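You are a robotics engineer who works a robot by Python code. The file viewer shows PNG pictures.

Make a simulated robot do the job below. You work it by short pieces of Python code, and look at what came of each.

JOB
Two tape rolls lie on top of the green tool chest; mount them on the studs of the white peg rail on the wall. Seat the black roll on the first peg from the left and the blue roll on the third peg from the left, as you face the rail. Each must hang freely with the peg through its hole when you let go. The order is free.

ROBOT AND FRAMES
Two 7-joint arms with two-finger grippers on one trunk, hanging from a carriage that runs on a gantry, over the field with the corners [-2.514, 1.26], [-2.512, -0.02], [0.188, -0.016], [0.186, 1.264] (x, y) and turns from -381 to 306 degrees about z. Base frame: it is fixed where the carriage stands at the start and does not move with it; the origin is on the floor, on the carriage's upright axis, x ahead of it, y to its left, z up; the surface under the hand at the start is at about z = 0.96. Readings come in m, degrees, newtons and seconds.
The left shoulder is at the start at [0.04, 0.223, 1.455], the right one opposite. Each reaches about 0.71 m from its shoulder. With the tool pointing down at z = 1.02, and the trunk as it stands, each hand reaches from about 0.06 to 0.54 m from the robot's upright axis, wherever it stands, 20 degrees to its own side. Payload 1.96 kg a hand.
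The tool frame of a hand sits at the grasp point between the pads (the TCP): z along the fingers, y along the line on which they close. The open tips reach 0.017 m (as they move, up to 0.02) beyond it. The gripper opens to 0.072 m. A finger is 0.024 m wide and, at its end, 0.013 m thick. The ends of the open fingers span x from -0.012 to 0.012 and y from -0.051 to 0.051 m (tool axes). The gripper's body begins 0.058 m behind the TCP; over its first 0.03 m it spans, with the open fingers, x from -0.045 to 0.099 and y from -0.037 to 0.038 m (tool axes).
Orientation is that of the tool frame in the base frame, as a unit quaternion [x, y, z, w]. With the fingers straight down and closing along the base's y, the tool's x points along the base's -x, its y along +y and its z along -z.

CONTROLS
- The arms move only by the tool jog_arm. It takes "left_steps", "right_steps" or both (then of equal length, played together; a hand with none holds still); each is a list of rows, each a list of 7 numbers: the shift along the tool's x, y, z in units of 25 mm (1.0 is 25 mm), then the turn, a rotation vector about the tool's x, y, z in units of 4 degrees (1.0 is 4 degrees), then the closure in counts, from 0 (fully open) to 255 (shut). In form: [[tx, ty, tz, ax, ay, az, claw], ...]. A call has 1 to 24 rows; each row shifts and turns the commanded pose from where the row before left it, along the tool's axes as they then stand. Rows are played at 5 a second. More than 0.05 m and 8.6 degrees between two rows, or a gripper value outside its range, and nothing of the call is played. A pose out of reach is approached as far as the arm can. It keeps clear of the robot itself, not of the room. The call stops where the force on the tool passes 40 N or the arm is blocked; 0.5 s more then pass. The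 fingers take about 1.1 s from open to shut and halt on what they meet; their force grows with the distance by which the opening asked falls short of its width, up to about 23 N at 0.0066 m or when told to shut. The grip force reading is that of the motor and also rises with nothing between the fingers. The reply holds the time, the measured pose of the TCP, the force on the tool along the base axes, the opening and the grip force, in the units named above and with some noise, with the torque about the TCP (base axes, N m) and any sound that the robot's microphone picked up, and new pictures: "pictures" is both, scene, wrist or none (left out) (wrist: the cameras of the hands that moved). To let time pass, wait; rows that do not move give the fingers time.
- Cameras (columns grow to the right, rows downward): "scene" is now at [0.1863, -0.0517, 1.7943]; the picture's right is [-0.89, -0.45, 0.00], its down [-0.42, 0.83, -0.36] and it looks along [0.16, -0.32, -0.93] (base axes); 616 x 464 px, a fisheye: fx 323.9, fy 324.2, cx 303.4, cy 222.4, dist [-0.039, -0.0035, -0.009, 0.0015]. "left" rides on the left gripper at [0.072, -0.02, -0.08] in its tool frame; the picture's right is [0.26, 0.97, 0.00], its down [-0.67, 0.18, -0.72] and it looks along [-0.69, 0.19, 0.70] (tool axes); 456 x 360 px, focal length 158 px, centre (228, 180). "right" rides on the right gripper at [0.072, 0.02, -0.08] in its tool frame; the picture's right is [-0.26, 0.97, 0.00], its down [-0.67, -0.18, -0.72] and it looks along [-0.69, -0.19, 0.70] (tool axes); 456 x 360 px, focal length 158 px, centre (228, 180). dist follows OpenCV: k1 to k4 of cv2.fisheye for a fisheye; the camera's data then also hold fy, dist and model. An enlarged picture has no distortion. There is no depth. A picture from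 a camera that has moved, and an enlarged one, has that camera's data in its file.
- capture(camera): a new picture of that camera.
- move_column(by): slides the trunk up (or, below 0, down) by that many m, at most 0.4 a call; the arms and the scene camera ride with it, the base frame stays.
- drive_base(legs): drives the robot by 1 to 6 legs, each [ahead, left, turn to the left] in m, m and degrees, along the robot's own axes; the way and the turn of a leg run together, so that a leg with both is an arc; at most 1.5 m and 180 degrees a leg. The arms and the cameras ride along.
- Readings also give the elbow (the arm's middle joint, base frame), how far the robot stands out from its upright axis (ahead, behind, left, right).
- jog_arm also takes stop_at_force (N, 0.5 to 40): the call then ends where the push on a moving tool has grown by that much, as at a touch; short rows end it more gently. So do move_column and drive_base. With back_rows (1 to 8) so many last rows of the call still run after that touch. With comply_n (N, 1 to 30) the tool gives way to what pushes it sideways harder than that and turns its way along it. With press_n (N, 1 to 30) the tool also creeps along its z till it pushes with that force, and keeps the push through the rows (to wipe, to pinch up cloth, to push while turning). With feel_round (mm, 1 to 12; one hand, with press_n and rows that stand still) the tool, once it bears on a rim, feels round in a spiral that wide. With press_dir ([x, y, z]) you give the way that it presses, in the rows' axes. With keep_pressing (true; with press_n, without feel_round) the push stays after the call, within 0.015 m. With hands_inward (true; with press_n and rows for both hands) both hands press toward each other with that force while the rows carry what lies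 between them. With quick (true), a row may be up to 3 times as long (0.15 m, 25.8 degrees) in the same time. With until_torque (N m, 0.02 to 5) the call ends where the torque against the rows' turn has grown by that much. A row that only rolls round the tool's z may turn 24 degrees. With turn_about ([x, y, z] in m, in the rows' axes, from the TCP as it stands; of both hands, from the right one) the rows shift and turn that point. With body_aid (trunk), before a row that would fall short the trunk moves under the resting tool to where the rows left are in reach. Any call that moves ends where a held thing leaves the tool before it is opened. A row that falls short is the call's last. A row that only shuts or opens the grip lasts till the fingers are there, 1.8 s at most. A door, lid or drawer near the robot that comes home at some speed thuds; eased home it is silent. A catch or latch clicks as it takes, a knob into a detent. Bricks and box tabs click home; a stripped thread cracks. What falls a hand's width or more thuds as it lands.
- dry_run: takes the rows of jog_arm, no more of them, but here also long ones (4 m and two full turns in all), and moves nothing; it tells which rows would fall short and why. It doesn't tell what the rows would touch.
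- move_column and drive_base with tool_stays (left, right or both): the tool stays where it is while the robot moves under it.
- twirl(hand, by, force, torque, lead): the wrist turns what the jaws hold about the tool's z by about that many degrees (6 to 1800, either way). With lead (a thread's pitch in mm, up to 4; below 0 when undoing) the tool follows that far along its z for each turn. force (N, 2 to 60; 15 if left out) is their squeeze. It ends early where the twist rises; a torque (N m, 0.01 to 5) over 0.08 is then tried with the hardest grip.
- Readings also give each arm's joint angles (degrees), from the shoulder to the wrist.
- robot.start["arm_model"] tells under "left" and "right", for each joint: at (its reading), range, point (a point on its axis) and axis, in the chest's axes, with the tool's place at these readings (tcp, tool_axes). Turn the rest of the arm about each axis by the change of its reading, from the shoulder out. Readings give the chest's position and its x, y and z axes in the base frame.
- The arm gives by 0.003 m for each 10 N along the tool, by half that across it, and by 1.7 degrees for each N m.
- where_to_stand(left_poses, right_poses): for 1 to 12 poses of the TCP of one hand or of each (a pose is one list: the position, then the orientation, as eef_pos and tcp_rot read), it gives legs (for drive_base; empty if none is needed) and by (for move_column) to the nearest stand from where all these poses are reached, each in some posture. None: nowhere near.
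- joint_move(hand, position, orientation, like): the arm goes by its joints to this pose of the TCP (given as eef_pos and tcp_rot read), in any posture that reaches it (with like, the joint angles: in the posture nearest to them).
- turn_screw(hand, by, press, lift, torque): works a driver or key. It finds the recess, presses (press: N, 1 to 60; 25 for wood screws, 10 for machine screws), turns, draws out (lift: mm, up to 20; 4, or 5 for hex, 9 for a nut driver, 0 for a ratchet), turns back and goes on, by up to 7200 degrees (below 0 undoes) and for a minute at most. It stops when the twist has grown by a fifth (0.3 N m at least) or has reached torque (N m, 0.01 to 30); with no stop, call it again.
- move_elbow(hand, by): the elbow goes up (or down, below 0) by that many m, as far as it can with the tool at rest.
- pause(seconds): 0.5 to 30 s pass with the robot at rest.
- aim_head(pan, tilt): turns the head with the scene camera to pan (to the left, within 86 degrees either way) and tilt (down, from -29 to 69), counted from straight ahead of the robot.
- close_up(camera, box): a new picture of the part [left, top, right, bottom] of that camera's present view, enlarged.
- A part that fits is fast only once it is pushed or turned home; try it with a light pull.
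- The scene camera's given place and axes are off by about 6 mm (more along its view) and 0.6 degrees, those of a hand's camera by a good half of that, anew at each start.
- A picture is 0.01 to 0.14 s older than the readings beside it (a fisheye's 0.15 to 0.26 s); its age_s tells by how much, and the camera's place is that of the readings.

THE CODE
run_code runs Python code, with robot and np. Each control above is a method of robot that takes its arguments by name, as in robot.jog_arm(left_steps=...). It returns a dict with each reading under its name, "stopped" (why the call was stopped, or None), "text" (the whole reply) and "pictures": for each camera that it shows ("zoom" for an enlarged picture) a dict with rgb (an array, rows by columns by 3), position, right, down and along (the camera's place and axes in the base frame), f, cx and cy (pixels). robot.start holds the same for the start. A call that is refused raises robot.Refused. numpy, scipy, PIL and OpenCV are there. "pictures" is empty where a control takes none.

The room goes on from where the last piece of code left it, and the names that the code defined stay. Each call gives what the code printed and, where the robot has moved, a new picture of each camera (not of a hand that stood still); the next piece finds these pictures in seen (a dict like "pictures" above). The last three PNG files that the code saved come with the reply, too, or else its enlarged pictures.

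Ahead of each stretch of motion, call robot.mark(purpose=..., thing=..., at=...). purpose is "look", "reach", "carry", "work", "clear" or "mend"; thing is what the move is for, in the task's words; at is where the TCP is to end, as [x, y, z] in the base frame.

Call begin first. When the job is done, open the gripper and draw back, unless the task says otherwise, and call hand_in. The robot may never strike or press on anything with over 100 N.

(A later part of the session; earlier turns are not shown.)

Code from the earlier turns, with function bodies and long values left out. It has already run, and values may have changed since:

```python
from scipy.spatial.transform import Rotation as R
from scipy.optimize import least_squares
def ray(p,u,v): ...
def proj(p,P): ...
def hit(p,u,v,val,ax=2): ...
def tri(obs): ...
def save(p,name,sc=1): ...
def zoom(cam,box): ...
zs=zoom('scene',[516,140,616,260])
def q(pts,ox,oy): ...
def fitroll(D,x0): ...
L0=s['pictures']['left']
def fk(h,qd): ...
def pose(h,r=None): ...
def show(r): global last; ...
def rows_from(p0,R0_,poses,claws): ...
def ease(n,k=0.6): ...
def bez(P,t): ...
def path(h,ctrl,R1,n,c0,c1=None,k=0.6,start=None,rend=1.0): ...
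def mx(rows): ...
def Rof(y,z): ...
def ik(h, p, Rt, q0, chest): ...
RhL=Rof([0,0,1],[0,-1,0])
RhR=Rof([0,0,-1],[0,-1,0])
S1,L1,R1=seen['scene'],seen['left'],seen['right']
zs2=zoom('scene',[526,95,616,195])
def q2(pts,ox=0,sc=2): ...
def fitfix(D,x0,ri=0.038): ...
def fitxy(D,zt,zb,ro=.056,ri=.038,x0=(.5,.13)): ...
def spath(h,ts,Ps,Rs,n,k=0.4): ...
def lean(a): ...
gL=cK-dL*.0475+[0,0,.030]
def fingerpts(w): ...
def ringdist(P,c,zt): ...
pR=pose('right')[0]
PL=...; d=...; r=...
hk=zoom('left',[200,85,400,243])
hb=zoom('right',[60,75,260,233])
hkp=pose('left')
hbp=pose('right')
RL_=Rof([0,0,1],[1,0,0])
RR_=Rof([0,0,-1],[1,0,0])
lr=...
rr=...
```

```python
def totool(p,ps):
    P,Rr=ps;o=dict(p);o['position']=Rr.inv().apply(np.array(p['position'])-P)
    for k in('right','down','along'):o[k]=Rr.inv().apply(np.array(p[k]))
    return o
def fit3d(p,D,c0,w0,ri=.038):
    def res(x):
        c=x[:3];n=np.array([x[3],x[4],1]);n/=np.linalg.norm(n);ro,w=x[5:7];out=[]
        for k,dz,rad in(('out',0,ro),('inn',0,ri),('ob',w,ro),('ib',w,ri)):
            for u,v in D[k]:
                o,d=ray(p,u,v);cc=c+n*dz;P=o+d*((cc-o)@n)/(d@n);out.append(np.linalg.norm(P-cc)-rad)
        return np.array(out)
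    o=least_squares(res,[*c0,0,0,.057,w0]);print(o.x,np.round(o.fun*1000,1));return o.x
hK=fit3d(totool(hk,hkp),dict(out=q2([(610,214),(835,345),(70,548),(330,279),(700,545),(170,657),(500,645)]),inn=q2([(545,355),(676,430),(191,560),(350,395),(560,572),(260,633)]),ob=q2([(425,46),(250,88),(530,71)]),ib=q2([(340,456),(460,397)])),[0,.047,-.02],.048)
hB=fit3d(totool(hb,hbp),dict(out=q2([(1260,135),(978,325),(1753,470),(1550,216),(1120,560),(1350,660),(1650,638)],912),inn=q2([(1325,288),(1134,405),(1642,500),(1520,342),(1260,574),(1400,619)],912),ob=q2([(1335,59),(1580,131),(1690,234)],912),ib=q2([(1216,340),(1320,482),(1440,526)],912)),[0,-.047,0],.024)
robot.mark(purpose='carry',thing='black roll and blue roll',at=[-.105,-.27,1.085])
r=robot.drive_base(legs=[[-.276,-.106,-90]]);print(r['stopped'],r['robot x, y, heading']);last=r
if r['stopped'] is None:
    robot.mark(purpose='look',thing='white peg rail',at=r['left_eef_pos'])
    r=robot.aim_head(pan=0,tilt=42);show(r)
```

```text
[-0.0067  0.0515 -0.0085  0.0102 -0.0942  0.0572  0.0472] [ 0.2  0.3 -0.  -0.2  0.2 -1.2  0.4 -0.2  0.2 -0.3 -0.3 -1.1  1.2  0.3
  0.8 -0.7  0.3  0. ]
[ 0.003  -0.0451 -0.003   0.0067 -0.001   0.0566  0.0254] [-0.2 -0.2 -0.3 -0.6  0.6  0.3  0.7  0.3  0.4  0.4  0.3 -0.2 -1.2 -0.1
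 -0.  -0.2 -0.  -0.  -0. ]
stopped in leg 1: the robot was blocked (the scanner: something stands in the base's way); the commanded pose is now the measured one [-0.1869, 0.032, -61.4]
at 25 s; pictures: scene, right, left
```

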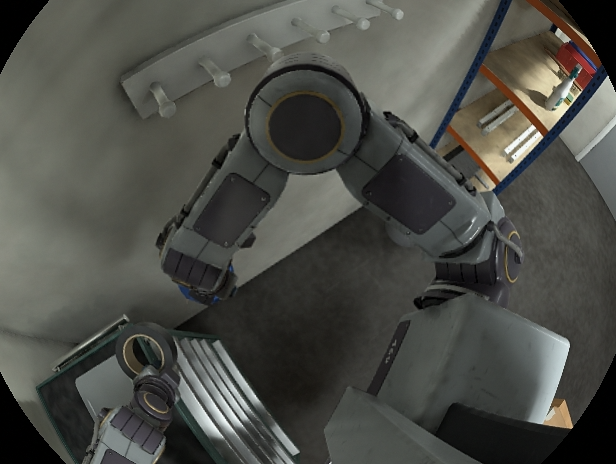

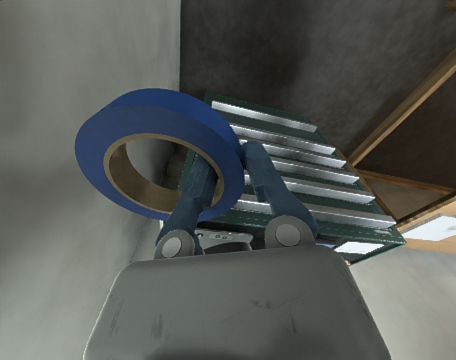

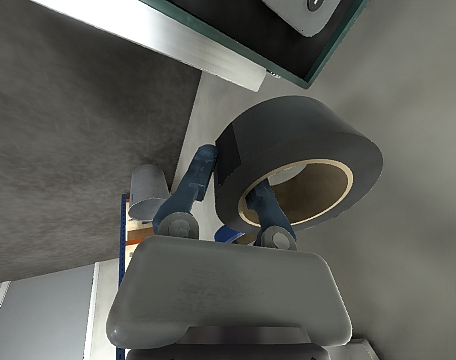

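```python
show(r)
S5,L5,R5=seen['scene'],seen['left'],seen['right']
za=zoom('scene',[110,10,300,130]);save(za,'za.png',1.5)
zb=zoom('scene',[456,280,616,464]);save(zb,'zb.png')
zc2=zoom('right',[228,0,456,180]);save(zc2,'zc2.png',1.5)
```

```text
stopped stopped in leg 1: the robot was blocked (the scanner: something stands in the base's way); the commanded pose is now the measured one
clock 24.6
left_eef_pos [0.1148, -0.2403, 1.0842]
left_tcp_rot [0.979, 0.075, 0.016, 0.191]
left_ft_force [-0.2, -1.2, -1.8]
left_ft_torque [0.13, -0.01, 0.0]
left_gripper_width 0.0183
left_gripper_force 22.5
left_joint angles [136.6, 3.3, 18.4, 123.4, 10.7, 6.9, -102.2]
left_elbow [0.1264, -0.0651, 1.4954]
right_eef_pos [-0.0776, -0.3218, 1.0796]
right_tcp_rot [-0.248, 0.969, 0.004, 0.001]
right_ft_force [0.3, 0.1, -1.6]
right_ft_torque [0.01, 0.03, 0.02]
right_gripper_width 0.018
right_gripper_force 21.9
right_joint angles [126.0, 0.4, 38.6, 104.8, 33.5, -24.4, -80.1]
right_elbow [-0.2449, -0.2993, 1.4599]
trunk travel left (down, up) [-0.647, 0.193]
robot x, y, heading [-0.1869, 0.032, -61.4]
stands out [0.415, 0.094, 0.287, 0.285]
chest position [-0.1888, 0.0332, 1.3241]
chest axes [[0.4821, -0.8761, -0.0002], [0.8761, 0.4821, 0.0], [0.0001, -0.0001, 1.0]]
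head pan, tilt [-63.1, 68.8]
stops so far 1
stopped in leg 1 the robot was blocked (the scanner: something stands in the base's way); the commanded pose is now the measured one
at 25 s; pictures: za.png, zb.png, zc2.png
```

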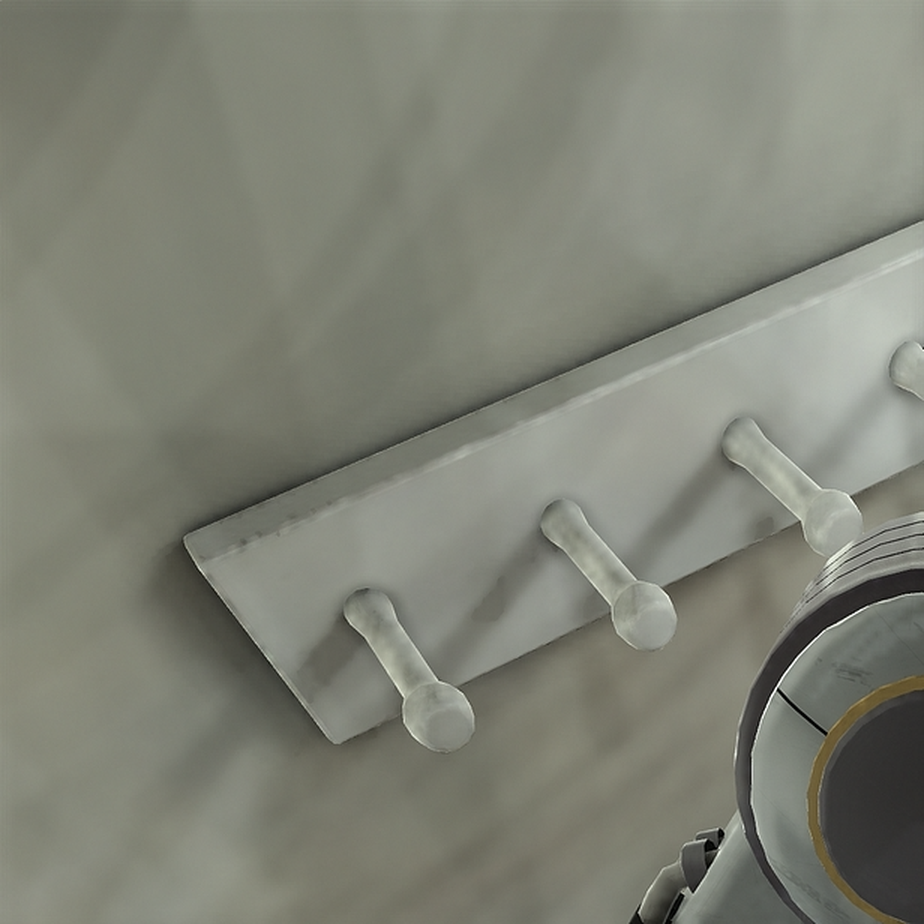

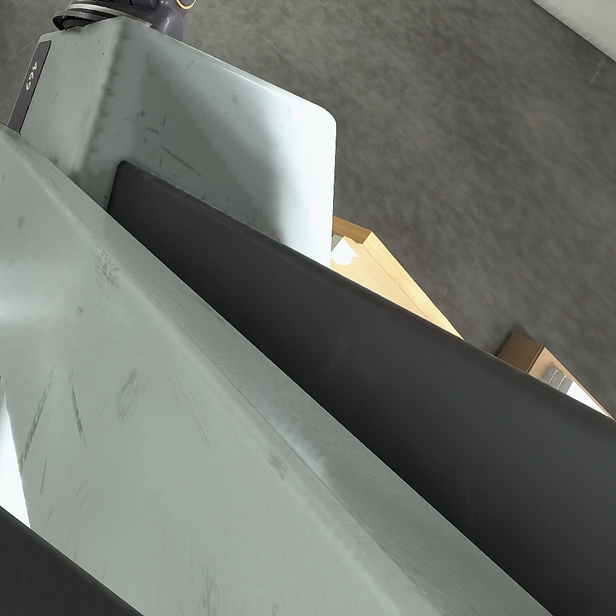

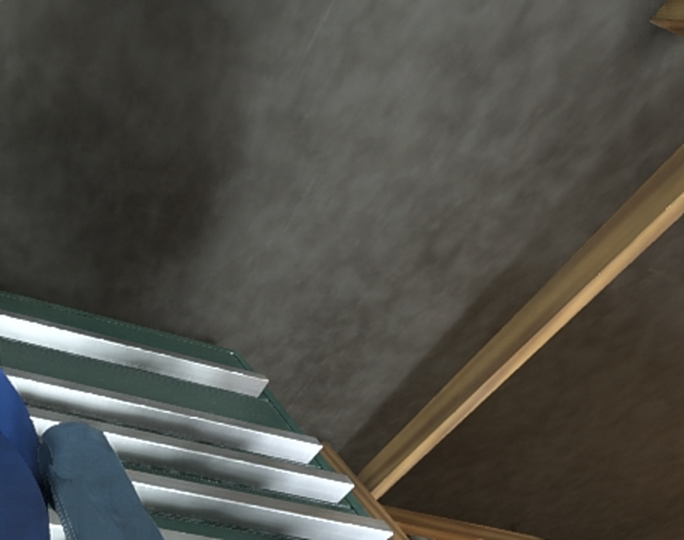

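```python
print('bench',hit(zb,373,233,.9),hit(zb,463,338,.9),tri([(L0,672/2,290/2),(L1,349,160)]))
print('tip1',tri([(za,439/1.5,717/1.5),(zs2,312,391)]))
print('tip2',tri([(za,644/1.5,616/1.5),(zs2,469,442),(zs,286,356)]))
print('tip3',tri([(za,832/1.5,523/1.5),(zs,418,406)]))
print('base1',tri([(za,367/1.5,610/1.5),(zs2,296,320)]))
print('base2',tri([(za,562/1.5,521/1.5),(zs2,438,367),(zs,280,284)]))
print('base3',tri([(za,743/1.5,440/1.5),(zs,402,328)]))
x,y,hd=last['robot x, y, heading'];Rb=R.from_euler('z',hd,degrees=True);ob=np.array([x,y,0])
W=lambda p:Rb.apply(p)+ob
lr=path('left',[W([.44,.11,1.15]),W([.455,.084,1.31])],Rb*RL_,14,255)+path('left',[W([.55,.084,1.28])],Rb*RL_,5,255,start=(W([.455,.084,1.31]),Rb*RL_))
rr=path('right',[W([.45,-.085,1.13]),W([.47,-.084,1.31])],Rb*RR_,14,255)+path('right',[W([.57,-.084,1.28])],Rb*RR_,5,255,start=(W([.47,-.084,1.31]),Rb*RR_))
print(mx(lr),mx(rr),robot.dry_run(left_steps=lr,right_steps=rr)['text'])
```

```text
bench [-0.6572  0.5623  0.9   ] [-0.6465  0.7286  0.9   ] (array([0.5456, 0.6291, 0.7864]), [0.0007479497268679766, 0.0007479497268679362])
tip1 (array([-0.1519, -0.4798,  1.3696]), [0.000710143367013226, 0.0007101433670132186])
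tip2 (array([-0.2352, -0.4816,  1.3695]), [0.0011022142001311031, 0.0004258086497087578, 0.0006792709456963185])
tip3 (array([-0.3187, -0.4824,  1.3689]), [0.0004414421931945305, 0.000441442193194246])
base1 (array([-0.1513, -0.5512,  1.3617]), [0.00034461079941828306, 0.0003446107994182196])
base2 (array([-0.2349, -0.552 ,  1.3615]), [0.00044584733176347854, 0.0007596973106114758, 0.0011428013212127345])
base3 (array([-0.3192, -0.5545,  1.3598]), [0.0007530085517958138, 0.0007530085517962662])
(np.float64(0.025663218192580557), np.float64(6.504485044196052)) (np.float64(0.026894229566953493), np.float64(8.356233997658991)) left hand would fall short: row 13, 14 (row 13: the arm would meet the other arm; short by 0.005 m and 1.0 degrees; another posture of the arm reaches the last pose; with body_aid the robot looks for a place from which the rows are in reach)
at 25 s; pictures: scene
```

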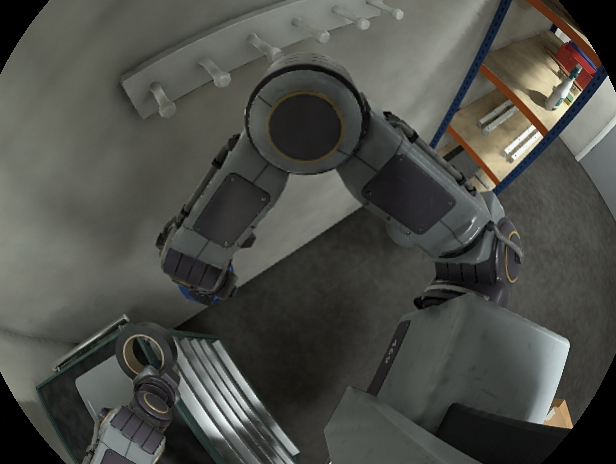

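```python
def leg_to(tx,ty,th):
    x,y,hd=last['robot x, y, heading'];d=R.from_euler('z',-hd,degrees=True).apply([tx-x,ty-y,0])[:2];t=np.radians(th-hd)
    V=np.eye(2) if abs(t)<1e-4 else np.array([[np.sin(t),-(1-np.cos(t))],[1-np.cos(t),np.sin(t)]])/t
    a=np.linalg.solve(V,d);return [float(a[0]),float(a[1]),float(th-hd)]
robot.mark(purpose='carry',thing='black roll and blue roll',at=[-.10,-.275,1.085])
lg=leg_to(-.235,.105,-90);print(lg)
r=robot.drive_base(legs=[lg]);show(r)
```

```text
[-0.08348281315116901, -0.028877599848570676, -28.6]
stopped stopped in leg 1: the robot was blocked (the scanner: something stands in the base's way); the commanded pose is now the measured one
clock 27.1
left_eef_pos [0.1032, -0.2465, 1.084]
left_tcp_rot [0.98, 0.061, 0.013, 0.191]
left_ft_force [-0.4, -0.4, -1.9]
left_ft_torque [0.1, -0.01, 0.01]
left_gripper_width 0.0183
left_gripper_force 22.8
left_joint angles [136.6, 3.3, 18.4, 123.4, 10.7, 6.9, -102.2]
left_elbow [0.1187, -0.0725, 1.4963]
right_eef_pos [-0.093, -0.3246, 1.0784]
right_tcp_rot [-0.233, 0.972, 0.003, 0.001]
right_ft_force [0.3, -0.7, -1.0]
right_ft_torque [0.04, 0.04, 0.0]
right_gripper_width 0.018
right_gripper_force 23.1
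right_joint angles [126.0, 0.4, 38.6, 104.8, 33.5, -24.4, -80.2]
right_elbow [-0.2595, -0.2917, 1.4601]
trunk travel left (down, up) [-0.647, 0.193]
robot x, y, heading [-0.1933, 0.0375, -62.9]
stands out [0.415, 0.094, 0.287, 0.285]
chest position [-0.193, 0.0347, 1.3241]
chest axes [[0.4551, -0.8904, -0.0002], [0.8904, 0.4551, 0.0], [0.0001, -0.0001, 1.0]]
head pan, tilt [-63.1, 68.8]
stops so far 2
stopped in leg 1 the robot was blocked (the scanner: something stands in the base's way); the commanded pose is now the measured one
at 27 s; pictures: scene, right, left
```

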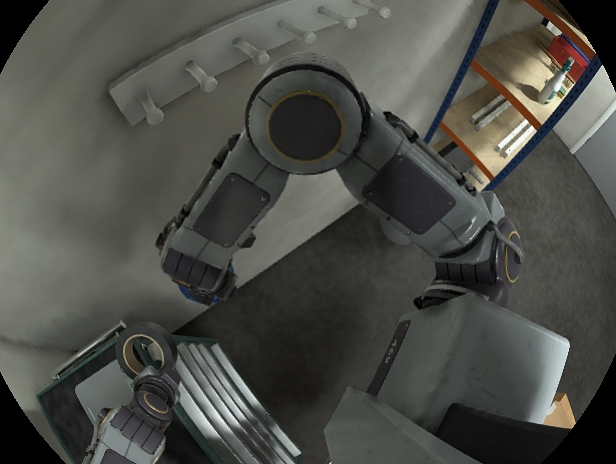

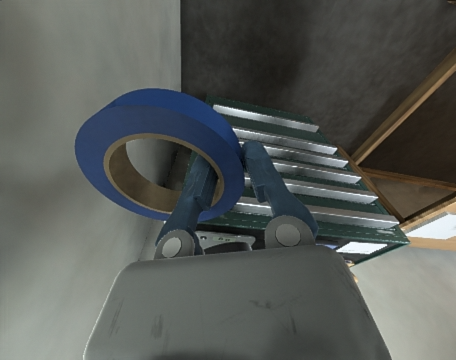

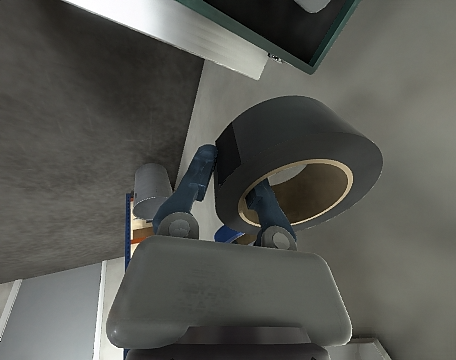

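```python
x,y,hd=last['robot x, y, heading'];ob=np.array([x,y,0])
for th in(-90,-95):
    Rv=R.from_euler('z',hd-th,degrees=True);W=lambda p:Rv.apply(np.array(p)-ob)+ob
    for xr,yr in((-.319,-.42),(-.335,-.42)):
        a=W([-.147,-.41,1.314]);b=W([xr,yr,1.314])
        lr=path('left',[W([-.12,-.40,1.15]),a],Rv*RhL,15,255)+path('left',[W([-.147,-.505,1.31]),W([-.147,-.505,1.285])],Rv*RhL,5,255,start=(a,Rv*RhL))
        rr=path('right',[W([-.32,-.41,1.13]),b],Rv*RhR,15,255)+path('right',[W([-.319,-.52,1.31]),W([-.319,-.52,1.285])],Rv*RhR,5,255,start=(b,Rv*RhR))
        print(th,xr,mx(lr),mx(rr),robot.dry_run(left_steps=lr,right_steps=rr)['text'])
print(robot.where_to_stand(left_poses=[[-.147,-.505,1.285,*RhL.as_quat()],[-.147,-.41,1.314,*RhL.as_quat()]],right_poses=[[-.319,-.52,1.285,*RhR.as_quat()],[-.319,-.43,1.314,*RhR.as_quat()]])['text'])
```

```text
-90 -0.319 (np.float64(0.032593038261058124), np.float64(6.0989536967019395)) (np.float64(0.034279362696121), np.float64(7.818643856704747)) left hand would fall short: row 14, 15 (row 14: the arm would meet the robot's body; short by 0.009 m and 2.0 degrees; another posture of the arm reaches the last pose; with body_aid the robot looks for a place from which the rows are in reach)
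-90 -0.335 (np.float64(0.032593038261058124), np.float64(6.0989536967019395)) (np.float64(0.03470855346445195), np.float64(7.818643856704747)) left hand would fall short: row 14, 15 (row 14: the arm would meet the robot's body; short by 0.009 m and 2.0 degrees; another posture of the arm reaches the last pose; with body_aid the robot looks for a place from which the rows are in reach)
-95 -0.319 (np.float64(0.03259303826105821), np.float64(6.218661886858464)) (np.float64(0.03427936269612102), np.float64(7.827834779418778)) left hand would fall short: row 13, 14, 15 (row 13: the arm would meet the robot's body; short by 0.009 m and 2.0 degrees; another posture of the arm reaches the last pose; with body_aid the robot looks for a place from which the rows are in reach)
-95 -0.335 (np.float64(0.03259303826105821), np.float64(6.218661886858464)) (np.float64(0.034708553464451924), np.float64(7.827834779418778)) left hand would fall short: row 13, 14, 15 (row 13: the arm would meet the robot's body; short by 0.009 m and 2.0 degrees; another posture of the arm reaches the last pose; with body_aid the robot looks for a place from which the rows are in reach)
legs: [[0.0592, 0.0095, 0.0], [0.0, 0.0, -30.0]]
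by: 0.1
at 27 s; pictures: scene
```

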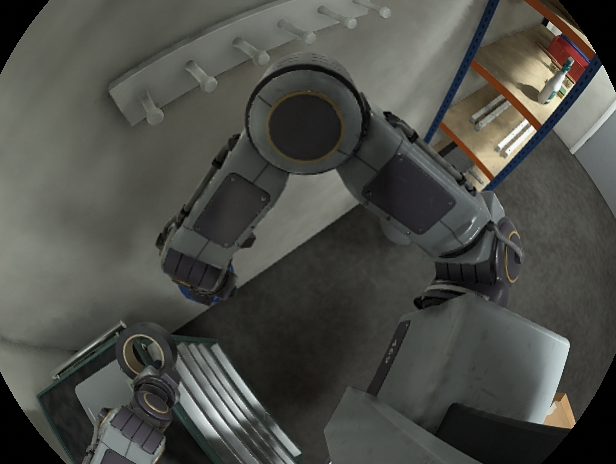

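```python
for dz in(0,.06):
  for th in(-90,-85,-80,-75):
    Rv=R.from_euler('z',hd-th,degrees=True);W=lambda p:Rv.apply(np.array(p)-ob)+ob-[0,0,dz]
    a=W([-.147,-.41,1.314]);b=W([-.319,-.43,1.314])
    lr=path('left',[W([-.12,-.40,1.15+dz]),a],Rv*RhL,15,255)+path('left',[W([-.147,-.505,1.31]),W([-.147,-.505,1.285])],Rv*RhL,5,255,start=(a,Rv*RhL))
    rr=path('right',[W([-.31,-.41,1.13+dz]),b],Rv*RhR,15,255)+path('right',[W([-.319,-.52,1.31]),W([-.319,-.52,1.285])],Rv*RhR,5,255,start=(b,Rv*RhR))
    print(dz,th,robot.dry_run(left_steps=lr,right_steps=rr)['text'][:330])
```

```text
0 -90 left hand would fall short: row 14, 15 (row 14: the arm would meet the robot's body; short by 0.009 m and 2.0 degrees; another posture of the arm reaches the last pose; with body_aid the robot looks for a place from which the rows are in reach)
0 -85 every row is in reach
0 -80 left hand would fall short: row 14 (row 14: the arm would meet the other arm; short by 0.012 m and 2.0 degrees; the last pose is in reach with the trunk moved by -0.1 m; with body_aid the robot looks for a place from which the rows are in reach)
0 -75 right hand would fall short: row 11 (row 11: joint 4, 5 at its end (1 is at the shoulder); short by 0.012 m and 4.0 degrees; another posture of the arm reaches the last pose; with body_aid the robot looks for a place from which the rows are in reach)
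0.06 -90 left hand would fall short: row 12, 13, 14, 15 (row 12: the arm would meet the robot's body; short by 0.007 m and 2.0 degrees; another posture of the arm reaches the last pose; with body_aid the robot looks for a place from which the rows are in reach)
right hand would fall short: row 15 (row 15: joint 2, 5 at its end (1 is at t
0.06 -85 left hand would fall short: row 13, 14 (row 13: the arm would meet the robot's body; short by 0.011 m and 3.0 degrees; another posture of the arm reaches the last pose; with body_aid the robot looks for a place from which the rows are in reach)
right hand would fall short: row 13, 14 (row 13: the arm would meet the other arm; sh
0.06 -80 left hand would fall short: row 13, 14, 15 (row 13: the arm would meet the other arm; short by 0.009 m and 3.0 degrees; the last pose is in reach with the trunk moved by -0.15 m; with body_aid the robot looks for a place from which the rows are in reach)
right hand would fall short: row 13, 14, 15 (row 13: joint 2, 5 at its end 
0.06 -75 left hand would fall short: row 14, 15 (row 14: the arm would meet the other arm; short by 0.01 m and 3.0 degrees; the last pose is in reach with the trunk moved by -0.2 m; with body_aid the robot looks for a place from which the rows are in reach)
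right hand would fall short: row 12, 13, 14, 15 (row 12: the arm would meet the r
at 27 s; pictures: scene
```

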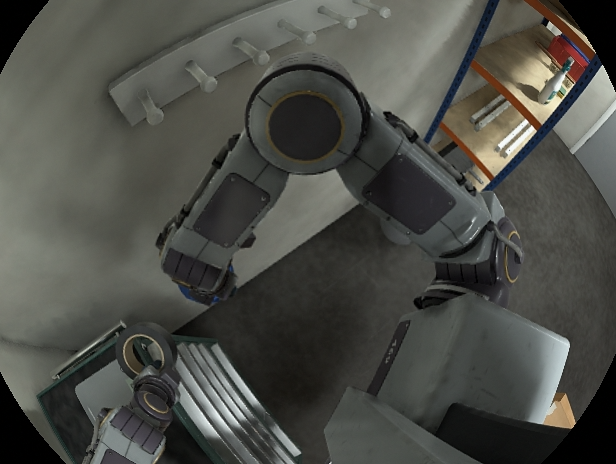

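```python
r=robot.pause(seconds=6);last=r
print({k:r[k] for k in r if 'force' in k})
robot.mark(purpose='carry',thing='black roll and blue roll',at=[-.019,-.334,1.084])
r=robot.drive_base(legs=[[0,0,-21]]);show(r)
```

```text
{'left_ft_force': [-0.2, 0.1, -3.4], 'left_mean force': [0.06, 0.04, -2.28], 'left_gripper_force': 22.6, 'right_ft_force': [-0.2, 0.9, -1.3], 'right_mean force': [0.07, -0.01, -0.93], 'right_gripper_force': 22.9}
stopped None
clock 34.8
left_eef_pos [-0.015, -0.3332, 1.0845]
left_tcp_rot [0.974, -0.117, -0.022, 0.191]
left_ft_force [1.2, -0.3, -3.1]
left_ft_torque [0.11, -0.05, 0.03]
left_gripper_width 0.0183
left_gripper_force 23.2
left_joint angles [136.6, 3.3, 18.4, 123.4, 10.7, 6.9, -102.2]
left_elbow [0.0621, -0.1765, 1.4978]
right_eef_pos [-0.2263, -0.3352, 1.0786]
right_tcp_rot [-0.054, 0.999, 0.003, 0.002]
right_ft_force [-1.1, -0.1, -1.7]
right_ft_torque [0.11, 0.0, -0.03]
right_gripper_width 0.018
right_gripper_force 23.3
right_joint angles [126.0, 0.4, 38.6, 104.8, 33.5, -24.4, -80.1]
right_elbow [-0.3709, -0.2494, 1.4592]
trunk travel left (down, up) [-0.647, 0.193]
robot x, y, heading [-0.19, 0.0316, -83.7]
stands out [0.415, 0.094, 0.287, 0.285]
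chest position [-0.1927, 0.0348, 1.3241]
chest axes [[0.1091, -0.994, -0.0002], [0.994, 0.1091, 0.0], [0.0, -0.0002, 1.0]]
head pan, tilt [-63.1, 68.8]
stops so far 2
at 35 s; pictures: scene, right, left
```

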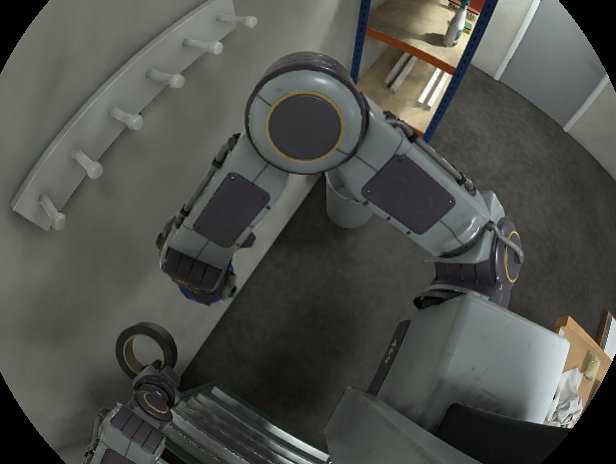

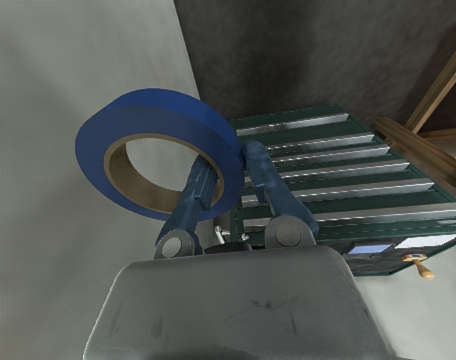

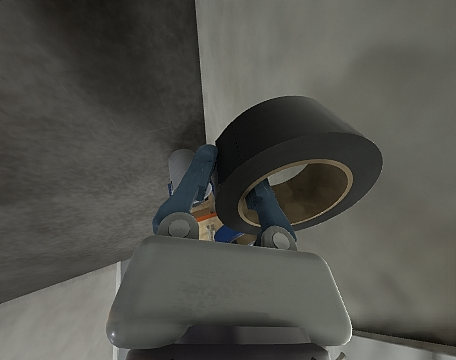

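```python
zd=zoom('scene',[20,95,160,235]);save(zd,'zd.png',1.5)
T1=np.array([-.1519,-.4805,1.3695]);T2=np.array([-.2352,-.4816,1.3695]);T3=np.array([-.3187,-.4824,1.369])
print(proj(zd,[T1,T2,T3])*1.5)
def ringpts(hx):
    c=hx[:3];n=np.array([hx[3],hx[4],1]);n/=np.linalg.norm(n);u=np.cross([0,1,0],n);u/=np.linalg.norm(u);v=np.cross(n,u)
    t=np.linspace(0,2*np.pi,48)[:,None];return np.vstack([c+n*w+hx[5]*(np.cos(t)*u+np.sin(t)*v) for w in(0,hx[6])])
def play(h,rows):
    p,Rr=pose(h);o=[]
    for row in rows:
        p=p+Rr.apply(np.array(row[:3])*.025);Rr=Rr*R.from_rotvec(np.radians(np.array(row[3:6])*4));o.append((p,Rr))
    return o
a=np.array([-.147,-.41,1.313]);b=np.array([-.320,-.428,1.314])
lr=path('left',[[-.11,-.40,1.15],a],RhL,15,255);rr=path('right',[[-.31,-.41,1.13],b],RhR,15,255)
lr2=path('left',[[-.147,-.505,1.31],[-.147,-.505,1.285]],RhL,5,255,start=(a,RhL));rr2=path('right',[[-.319,-.52,1.31],[-.319,-.52,1.285]],RhR,5,255,start=(b,RhR))
print(mx(lr),mx(rr),robot.dry_run(left_steps=lr+lr2,right_steps=rr+rr2)['text'])
from scipy.spatial.distance import cdist
for (p,Rr),(p2,Rr2) in zip(play('left',lr),play('right',rr)):
    A=Rr.apply(ringpts(hK))+p;B=Rr2.apply(ringpts(hB))+p2
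    print(A[:,1].min().round(3),A[:,2].max().round(3),B[:,1].min().round(3),B[:,2].max().round(3),cdist(A,B).min().round(3))
```

```text
[[448.0714 734.0093]
 [640.7833 553.6433]
 [808.4254 399.1817]]
(np.float64(0.02411695631028693), np.float64(5.9751046386847)) (np.float64(0.024525191127259822), np.float64(7.8361777640530885)) left hand would fall short: row 14, 15 (row 14: the arm would meet the other arm; short by 0.005 m and 1.0 degrees; another posture of the arm reaches the last pose; with body_aid the robot looks for a place from which the rows are in reach)
right hand would fall short: row 15 (row 15: the arm would meet the robot's body; short by 0.01 m and 3.0 degrees; another posture of the arm reaches the last pose; with body_aid the robot looks for a place from which the rows are in reach)
-0.448 1.137 -0.443 1.09 0.077
-0.454 1.149 -0.451 1.104 0.076
-0.46 1.165 -0.46 1.121 0.076
-0.466 1.184 -0.468 1.142 0.075
-0.472 1.205 -0.475 1.166 0.074
-0.476 1.228 -0.48 1.193 0.073
-0.479 1.253 -0.483 1.222 0.071
-0.479 1.279 -0.484 1.252 0.069
-0.478 1.305 -0.482 1.282 0.067
-0.475 1.33 -0.478 1.311 0.065
-0.471 1.354 -0.472 1.339 0.063
-0.466 1.376 -0.466 1.364 0.061
-0.462 1.395 -0.46 1.386 0.059
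-0.457 1.41 -0.454 1.403 0.058
-0.454 1.421 -0.451 1.416 0.056
at 35 s; pictures: scene, zd.png
```

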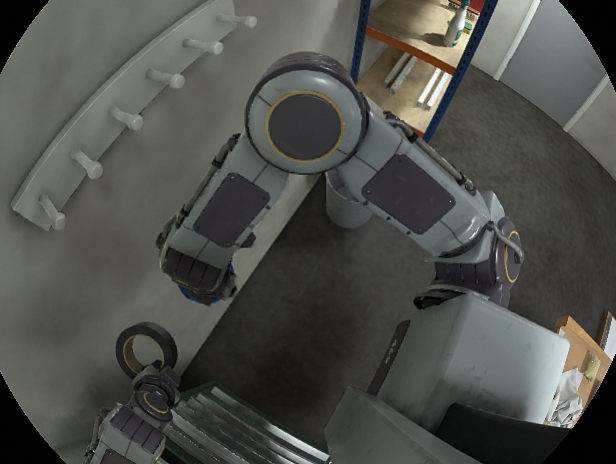

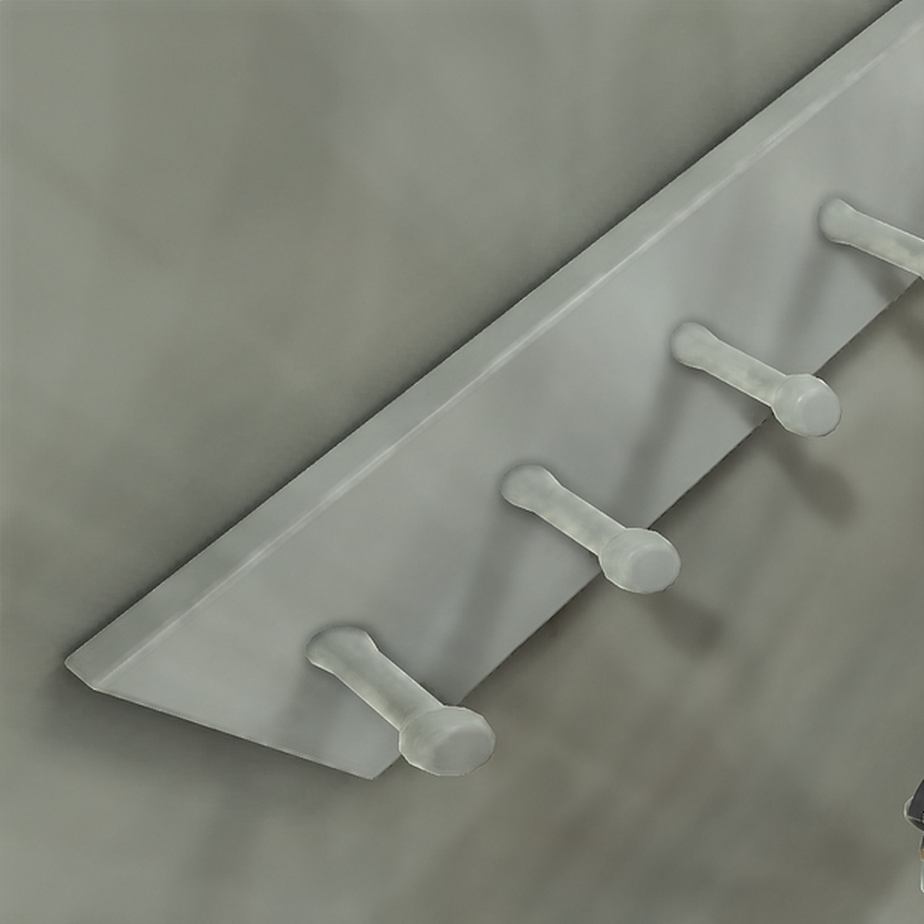

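```python
print(tri([(zd,447/1.5,741/1.5),(za,439/1.5,717/1.5),(zs2,312,391)]),tri([(zd,807/1.5,405/1.5),(za,832/1.5,523/1.5),(zs,418,406)]))
pegs=np.vstack([np.linspace(T+[0,.003,0],T+[0,-.07,-.008],12) for T in(T1,T2,T3,T3+(T3-T2))])
def Rh(R0h,yaw,pitch): return R.from_euler('z',yaw,degrees=True)*R.from_euler('x',-pitch,degrees=True)*R0h   # pitch>0: tool points up
print(Rh(RhL,-10,10).apply([0,0,1]))
def clear(h,rows,hx): return min(cdist(Rr.apply(ringpts(hx))+p,pegs).min() for p,Rr in play(h,rows))-.012
for yl,yr,pl,pr in[(-10,0,8,8),(-10,10,8,8),(-12,-10,8,8),(-15,0,12,12),(-15,10,12,15),(-15,20,12,15),(-20,-10,12,15)]:
    Ra_=Rh(RhL,yl,pl);Rb_=Rh(RhR,yr,pr)
    a=np.array([-.147-.05*np.sin(np.radians(yl)),-.41,1.31]);b=np.array([-.320-.04*np.sin(np.radians(yr)),-.433,1.311])
    lr=path('left',[[-.09,-.385,1.14],a],Ra_,16,255);rr=path('right',[[-.31,-.40,1.12],b],Rb_,16,255)
    lr2=path('left',[[-.147,-.505,1.31],[-.147,-.505,1.285]],RhL,5,255,start=(a,Ra_));rr2=path('right',[[-.319,-.52,1.31],[-.319,-.52,1.285]],RhR,5,255,start=(b,Rb_))
    print((yl,yr,pl,pr),round(clear('left',lr,hK),3),round(clear('right',rr,hB),3),round(mx(rr)[1],1),[t[:130] for t in robot.dry_run(left_steps=lr+lr2,right_steps=rr+rr2)['text'].split('\n')])
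```

```text
(array([-0.151 , -0.4782,  1.3706]), [0.0008527862134029668, 0.001122286045906382, 0.0009026590647981372]) (array([-0.3166, -0.48  ,  1.3706]), [0.00094796581380323, 0.0008318196595056466, 0.000895323445353497])
[-0.171  -0.9698  0.1736]
(-10, 0, 8, 8) 0.019 0.014 8.0 ["right hand would fall short: row 14, 15, 16 (row 14: the arm would meet the robot's body; short by 0.021 m and 5.0 degrees; anothe"]
(-10, 10, 8, 8) 0.019 0.013 8.0 ['every row is in reach']
(-12, -10, 8, 8) 0.02 0.014 8.0 ["right hand would fall short: row 13, 14, 15, 16 (row 13: the arm would meet the robot's body; short by 0.011 m and 3.0 degrees; an"]
(-15, 0, 12, 12) 0.027 0.019 8.3 ["right hand would fall short: row 13, 14, 15, 16 (row 13: the arm would meet the robot's body; short by 0.022 m and 6.0 degrees; an"]
(-15, 10, 12, 15) 0.027 0.022 8.5 ['right hand would fall short: row 12, 13, 14, 15, 16 (row 12: joint 2, 5 at its end (1 is at the shoulder); short by 0.01 m and 3.0']
(-15, 20, 12, 15) 0.027 0.013 8.6 ['right hand would fall short: row 12, 13, 14, 15, 16 (row 12: joint 7 at its end (1 is at the shoulder); short by 0.018 m and 6.0 d']
(-20, -10, 12, 15) 0.028 0.024 8.6 ["right hand would fall short: row 12, 13, 14, 15, 16 (row 12: the arm would meet the robot's body; short by 0.02 m and 7.0 degrees;"]
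at 35 s; pictures: scene
```

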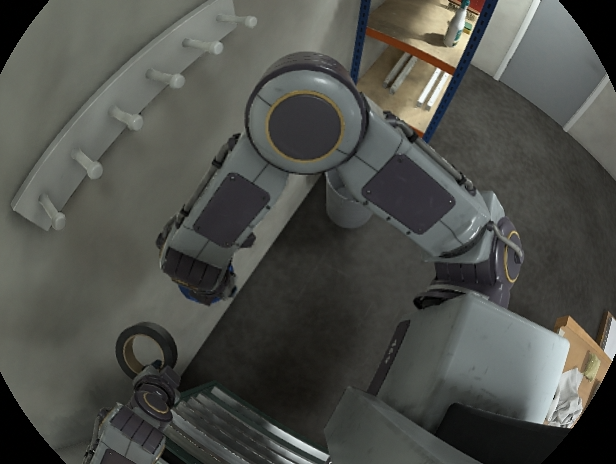

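```python
yl,yr,pl,pr=-10,10,8,8
Ra_=Rh(RhL,yl,pl);Rb_=Rh(RhR,yr,pr)
a=np.array([-.147-.05*np.sin(np.radians(yl)),-.41,1.31]);b=np.array([-.320-.04*np.sin(np.radians(yr)),-.433,1.311])
lr=path('left',[[-.09,-.385,1.14],a],Ra_,16,255);rr=path('right',[[-.31,-.40,1.12],b],Rb_,16,255)
robot.mark(purpose='carry',thing='black roll and blue roll',at=a.tolist())
r=robot.jog_arm(left_steps=lr,right_steps=rr);show(r)
hk2=zoom('left',[200,65,420,243]);hb2=zoom('right',[40,55,260,233]);hkp2=pose('left');hbp2=pose('right')
save(np.hstack([hk2['rgb'],hb2['rgb']]),'two.png',2)
ze=zoom('scene',[10,80,200,280]);save(ze,'ze.png',1.5)
```

```text
stopped None
clock 40.0
left_eef_pos [-0.1401, -0.4109, 1.3113]
left_tcp_rot [0.654, -0.059, -0.068, 0.751]
left_ft_force [0.7, 0.2, -1.1]
left_ft_torque [0.02, 0.0, 0.03]
left_gripper_width 0.0183
left_gripper_force 22.7
left_joint angles [111.9, 14.5, 74.6, 120.9, 63.9, 84.6, -96.9]
left_elbow [0.0958, -0.2218, 1.4131]
right_eef_pos [-0.3263, -0.4341, 1.3116]
right_tcp_rot [0.06, -0.654, 0.751, -0.066]
right_ft_force [1.0, 0.4, -1.1]
right_ft_torque [0.03, 0.02, -0.02]
right_gripper_width 0.018
right_gripper_force 22.9
right_joint angles [135.7, 28.3, 42.0, 136.4, 67.5, 84.6, -70.8]
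right_elbow [-0.4986, -0.2202, 1.4815]
left joints allow a turn about the tool's z of [90.0, -360.0]
right joints allow a turn about the tool's z of [280.0, -100.0]
trunk travel left (down, up) [-0.647, 0.193]
robot x, y, heading [-0.1904, 0.0313, -83.7]
stands out [0.475, 0.094, 0.326, 0.4]
chest position [-0.1931, 0.0344, 1.3237]
chest axes [[0.1089, -0.994, -0.0002], [0.994, 0.1089, 0.0], [0.0, -0.0002, 1.0]]
head pan, tilt [-63.1, 68.8]
stops so far 2
at 40 s; pictures: scene, right, left, two.png, ze.png
```

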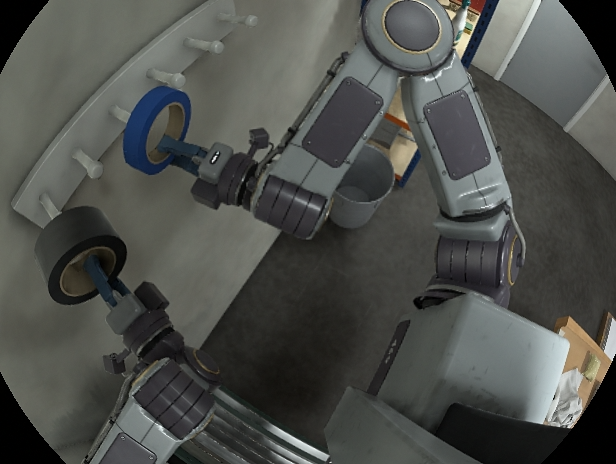

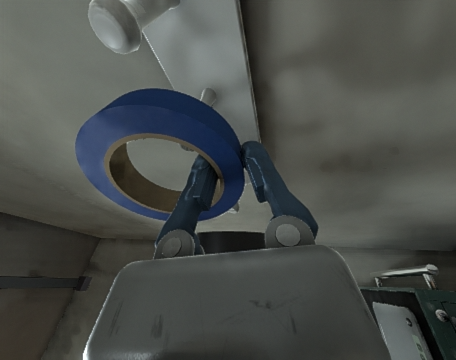

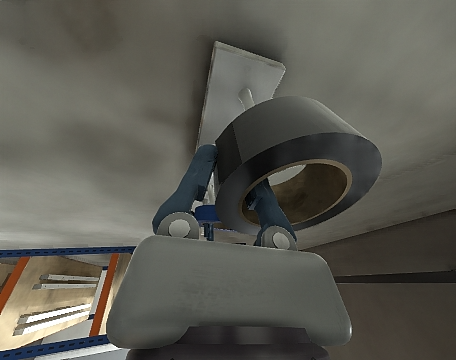

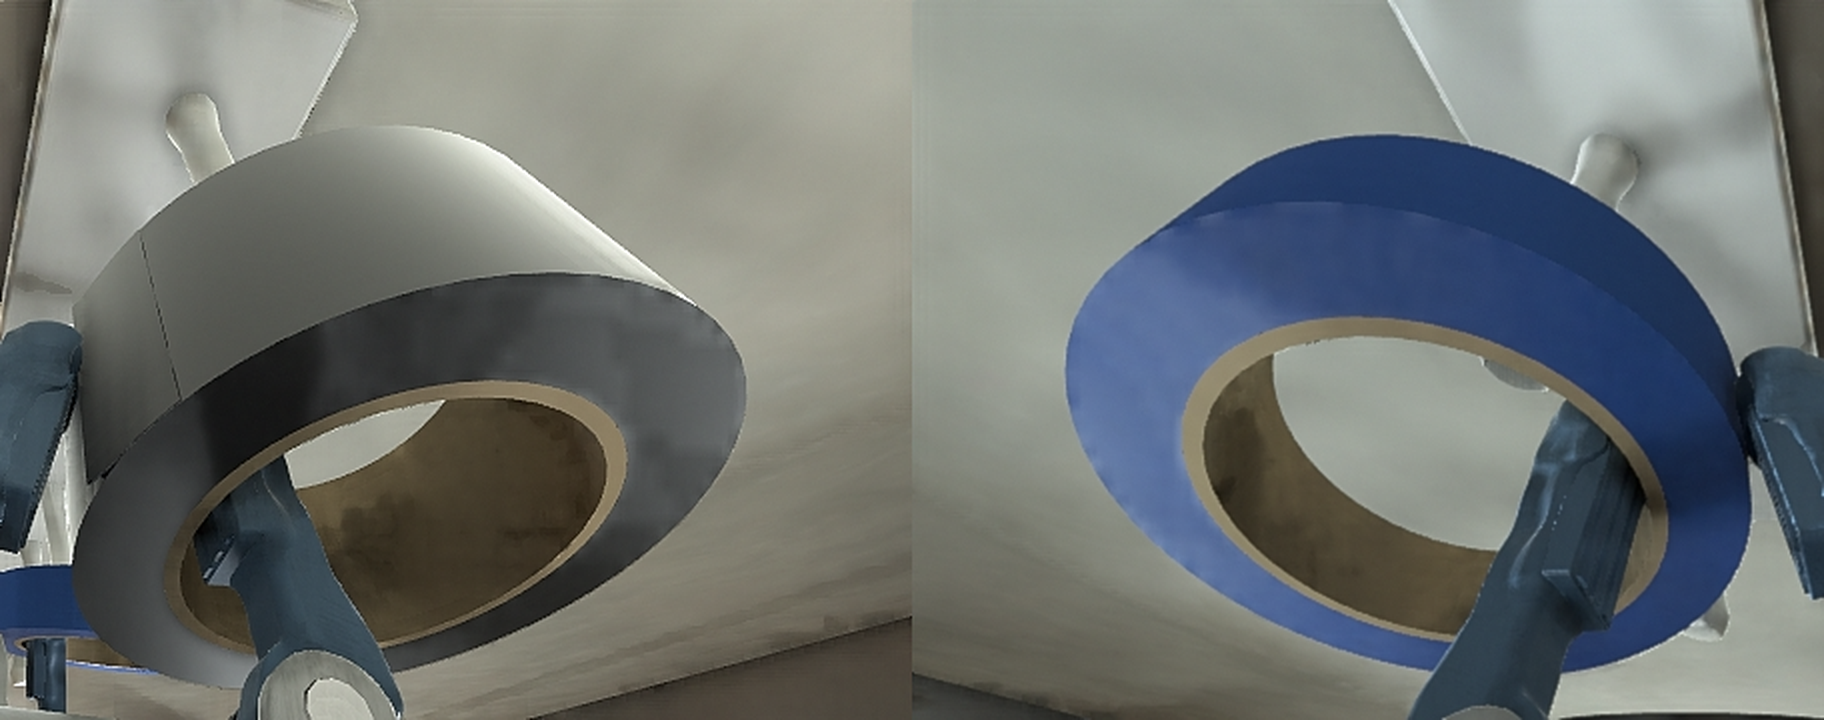

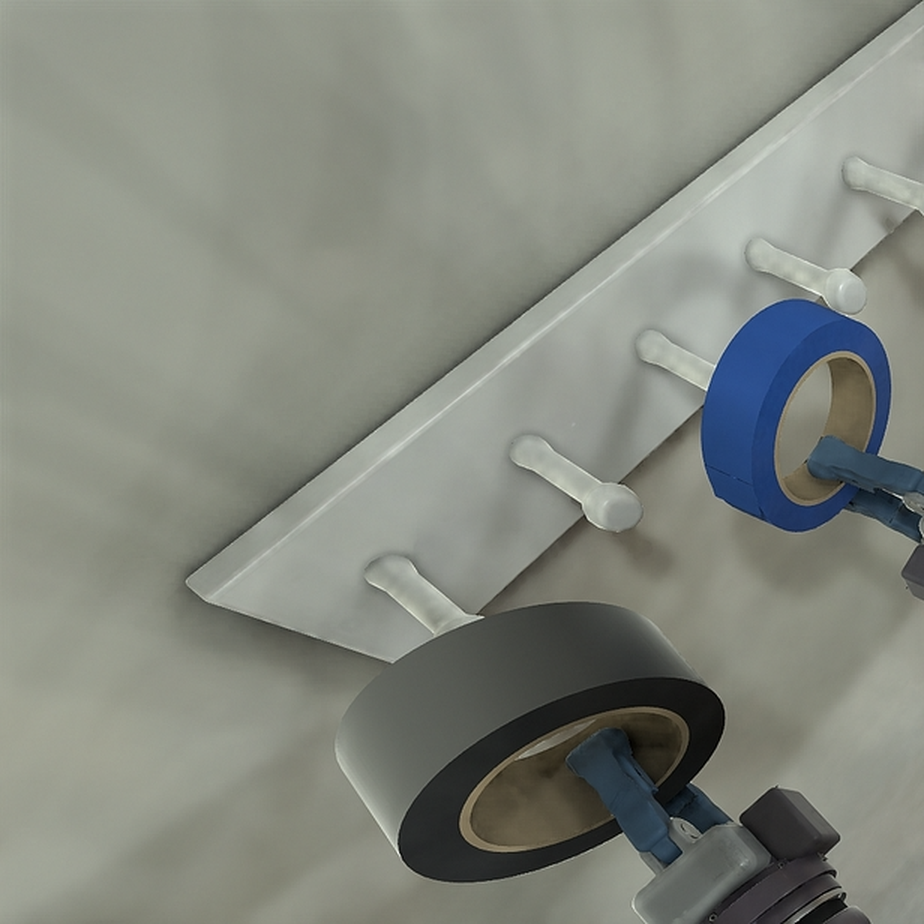

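```python
S6,L6,R6=seen['scene'],seen['left'],seen['right']
print('base1',tri([(hk2,193/2,121/2),(ze,391/1.5,573/1.5)]))
print('base3',tri([(hb2,(1608-912)/2,162/2),(ze,653/1.5,347/1.5)]))
print('tip4',tri([(R6,115,24),(ze,846/1.5,291/1.5)]))
print('tip3',tri([(hb2,(1526-912)/2,348/2),(zd,807/1.5,405/1.5)]))
print('rail corner',tri([(hk2,356/2,20/2),(ze,207/1.5,601/1.5)]))
print('K hand');hK2=fit3d(totool(hk2,hkp2),dict(out=q2([(555,273),(746,385),(73,575),(300,331),(620,570),(160,675),(470,650)]),inn=q2([(490,397),(607,460),(180,588),(330,430),(500,595),(230,648)]),ob=q2([(390,126),(235,163),(490,148)]),ib=q2([(310,487),(410,438)])),[0,.047,-.02],.048)
print('K scene');sK=fit3d(totool(ze,hkp2),dict(out=q2([(660,677),(725,718),(398,842),(460,882),(520,720),(560,864)],0,1.5),inn=q2([(640,714),(680,738),(471,818),(510,846),(550,742),(590,826)],0,1.5),ob=q2([(570,601),(336,738),(430,641)],0,1.5),ib=[]),[0,.047,-.02],.048)
print('B scene');sB=fit3d(totool(ze,hbp2),dict(out=q2([(845,321),(891,388),(751,465),(795,531),(780,370),(860,490)],0,1.5),inn=q2([(840,357),(871,400),(780,453),(810,499),(800,388)],0,1.5),ob=q2([(800,299),(701,430),(735,344)],0,1.5),ib=q2([(831,400)],0,1.5)),[0,-.047,0],.024)
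for hx,ps in((hK2,hkp2),(sK,hkp2),(hB,hbp2),(sB,hbp2)): print(ps[1].apply(hx[:3])+ps[0])
```

```text
base1 (array([-0.1533, -0.5551,  1.3537]), [0.0037655111322131896, 0.003765511132212973])
base3 (array([-0.3195, -0.5633,  1.3506]), [0.0007630555235642832, 0.0007630555235644732])
tip4 (array([-0.4058, -0.4889,  1.3615]), [0.00010487622962129655, 0.00010487622962130255])
tip3 (array([-0.3176, -0.4877,  1.3618]), [0.0011153027919559727, 0.0011153027919562242])
rail corner (array([-0.1134, -0.5585,  1.3923]), [0.004841540353685403, 0.0048415403536853745])
K hand
[-0.007   0.0505 -0.01   -0.0075 -0.1166  0.057   0.0475] [-0.   0.2 -0.4  0.3  0.1 -0.6  0.3 -0.3 -0.1 -0.4  0.1 -0.8  1.4  0.
 -0.   0.2 -0.3  0.3]
K scene
[ 0.0016  0.0487 -0.011   0.0025 -0.1023  0.0588  0.0497] [ 0.5 -0.2  0.4 -1.  -0.6  0.9  0.2 -0.3  0.9  0.  -0.5 -0.4  0.4 -0.3
 -0.2]
B scene
[ 0.0023 -0.0472  0.0038 -0.0051  0.0111  0.0568  0.025 ] [-0.2  0.2  0.5 -0.6 -0.6  0.9  1.1 -0.7 -0.  -0.3  0.3  0.7  1.  -1.9
 -0.6]
[-0.1439 -0.3931  1.3599]
[-0.1354 -0.3939  1.358 ]
[-0.3307 -0.4256  1.3559]
[-0.3289 -0.4318  1.3589]
at 40 s; pictures: none, as the robot has not moved
```

```python
H=[np.array([-.153-.0835*i,-.485,1.363]) for i in range(4)]
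def pegclear(h,rows,hx):
    c=hx[:3];n=np.array([hx[3],hx[4],1]);n/=np.linalg.norm(n);out=[]
    for p,Rr in play(h,rows):
        m=1;mf=1
        for T in H:
            for f in np.linspace(0,1,15):
                P=Rr.inv().apply(T+f*np.array([0,-.072,-.009])-p);rad=.012 if f<.1 else .008
                ax=(P-c)@n;rd=np.linalg.norm(P-c-ax*n);dr=max(.038-rd,rd-.057);dz=max(-ax,ax-hx[6])
                m=min(m,(np.hypot(dr,dz) if dr>0 and dz>0 else max(dr,dz))-rad)
                mf=min(mf,np.linalg.norm(np.maximum(0,[abs(P[0])-.012,abs(P[1])-.028,P[2]-.02]))-rad)
        out.append((round(m*1000),round(mf*1000)))
    return out
eK=(hK2+sK)/2;eB=(hB+sB)/2
inL=np.array([-.151,-.509,1.293]);inR=np.array([-.316,-.526,1.292])
lr=path('left',[[-.147,-.46,1.313],[-.151,-.505,1.308],inL],RhL,9,255);rr=path('right',[[-.318,-.47,1.312],[-.316,-.522,1.307],inR],RhR,9,255)
print(pegclear('left',lr,eK));print(pegclear('right',rr,eB))
d=robot.dry_run(left_steps=lr,right_steps=rr)['text'];print(d)
if d.startswith('every') and min(min(t) for t in pegclear('left',lr,eK)+pegclear('right',rr,eB))>=7:
    robot.mark(purpose='carry',thing='black roll onto first peg and blue roll onto third peg',at=inL.tolist())
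    r=robot.jog_arm(left_steps=lr,right_steps=rr);show(r)
    hk3=zoom('left',[200,75,420,253]);hb3=zoom('right',[40,65,260,243]);hkp3=pose('left');hbp3=pose('right')
    save(np.hstack([hk3['rgb'],hb3['rgb']]),'two.png',2)
    zf=zoom('scene',[10,80,200,280]);save(zf,'zf.png',1.5)
```

```text
[(37, 42), (28, 29), (17, 16), (15, 12), (16, 15), (16, 19), (13, 22), (11, 25), (10, 28)]
[(16, 23), (13, 15), (13, 11), (13, 13), (16, 15), (17, 18), (16, 21), (13, 24), (10, 27)]
every row is in reach
stopped None
clock 42.4
left_eef_pos [-0.1491, -0.5082, 1.2931]
left_tcp_rot [0.707, 0.002, 0.003, 0.707]
left_ft_force [-0.1, -0.1, -2.2]
left_ft_torque [-0.02, 0.0, 0.02]
left_gripper_width 0.0183
left_gripper_force 22.9
left_joint angles [118.5, -2.6, 59.6, 90.4, 52.7, 61.6, -94.8]
left_elbow [0.0223, -0.2179, 1.4337]
right_eef_pos [-0.3178, -0.5251, 1.2917]
right_tcp_rot [0.004, 0.707, -0.707, -0.002]
right_ft_force [-0.2, 0.5, -1.2]
right_ft_torque [0.0, -0.02, -0.03]
right_gripper_width 0.018
right_gripper_force 22.7
right_joint angles [138.9, -1.0, 22.2, 111.4, 47.8, 57.3, -61.9]
right_elbow [-0.3739, -0.218, 1.5051]
left joints allow a turn about the tool's z of [70.0, -360.0]
right joints allow a turn about the tool's z of [360.0, -50.0]
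trunk travel left (down, up) [-0.647, 0.193]
robot x, y, heading [-0.1903, 0.0313, -83.7]
stands out [0.565, 0.094, 0.283, 0.278]
chest position [-0.193, 0.0345, 1.3237]
chest axes [[0.1089, -0.9941, -0.0002], [0.9941, 0.1089, 0.0], [0.0, -0.0002, 1.0]]
head pan, tilt [-63.1, 68.8]
stops so far 2
at 42 s; pictures: scene, right, left, two.png, zf.png
```

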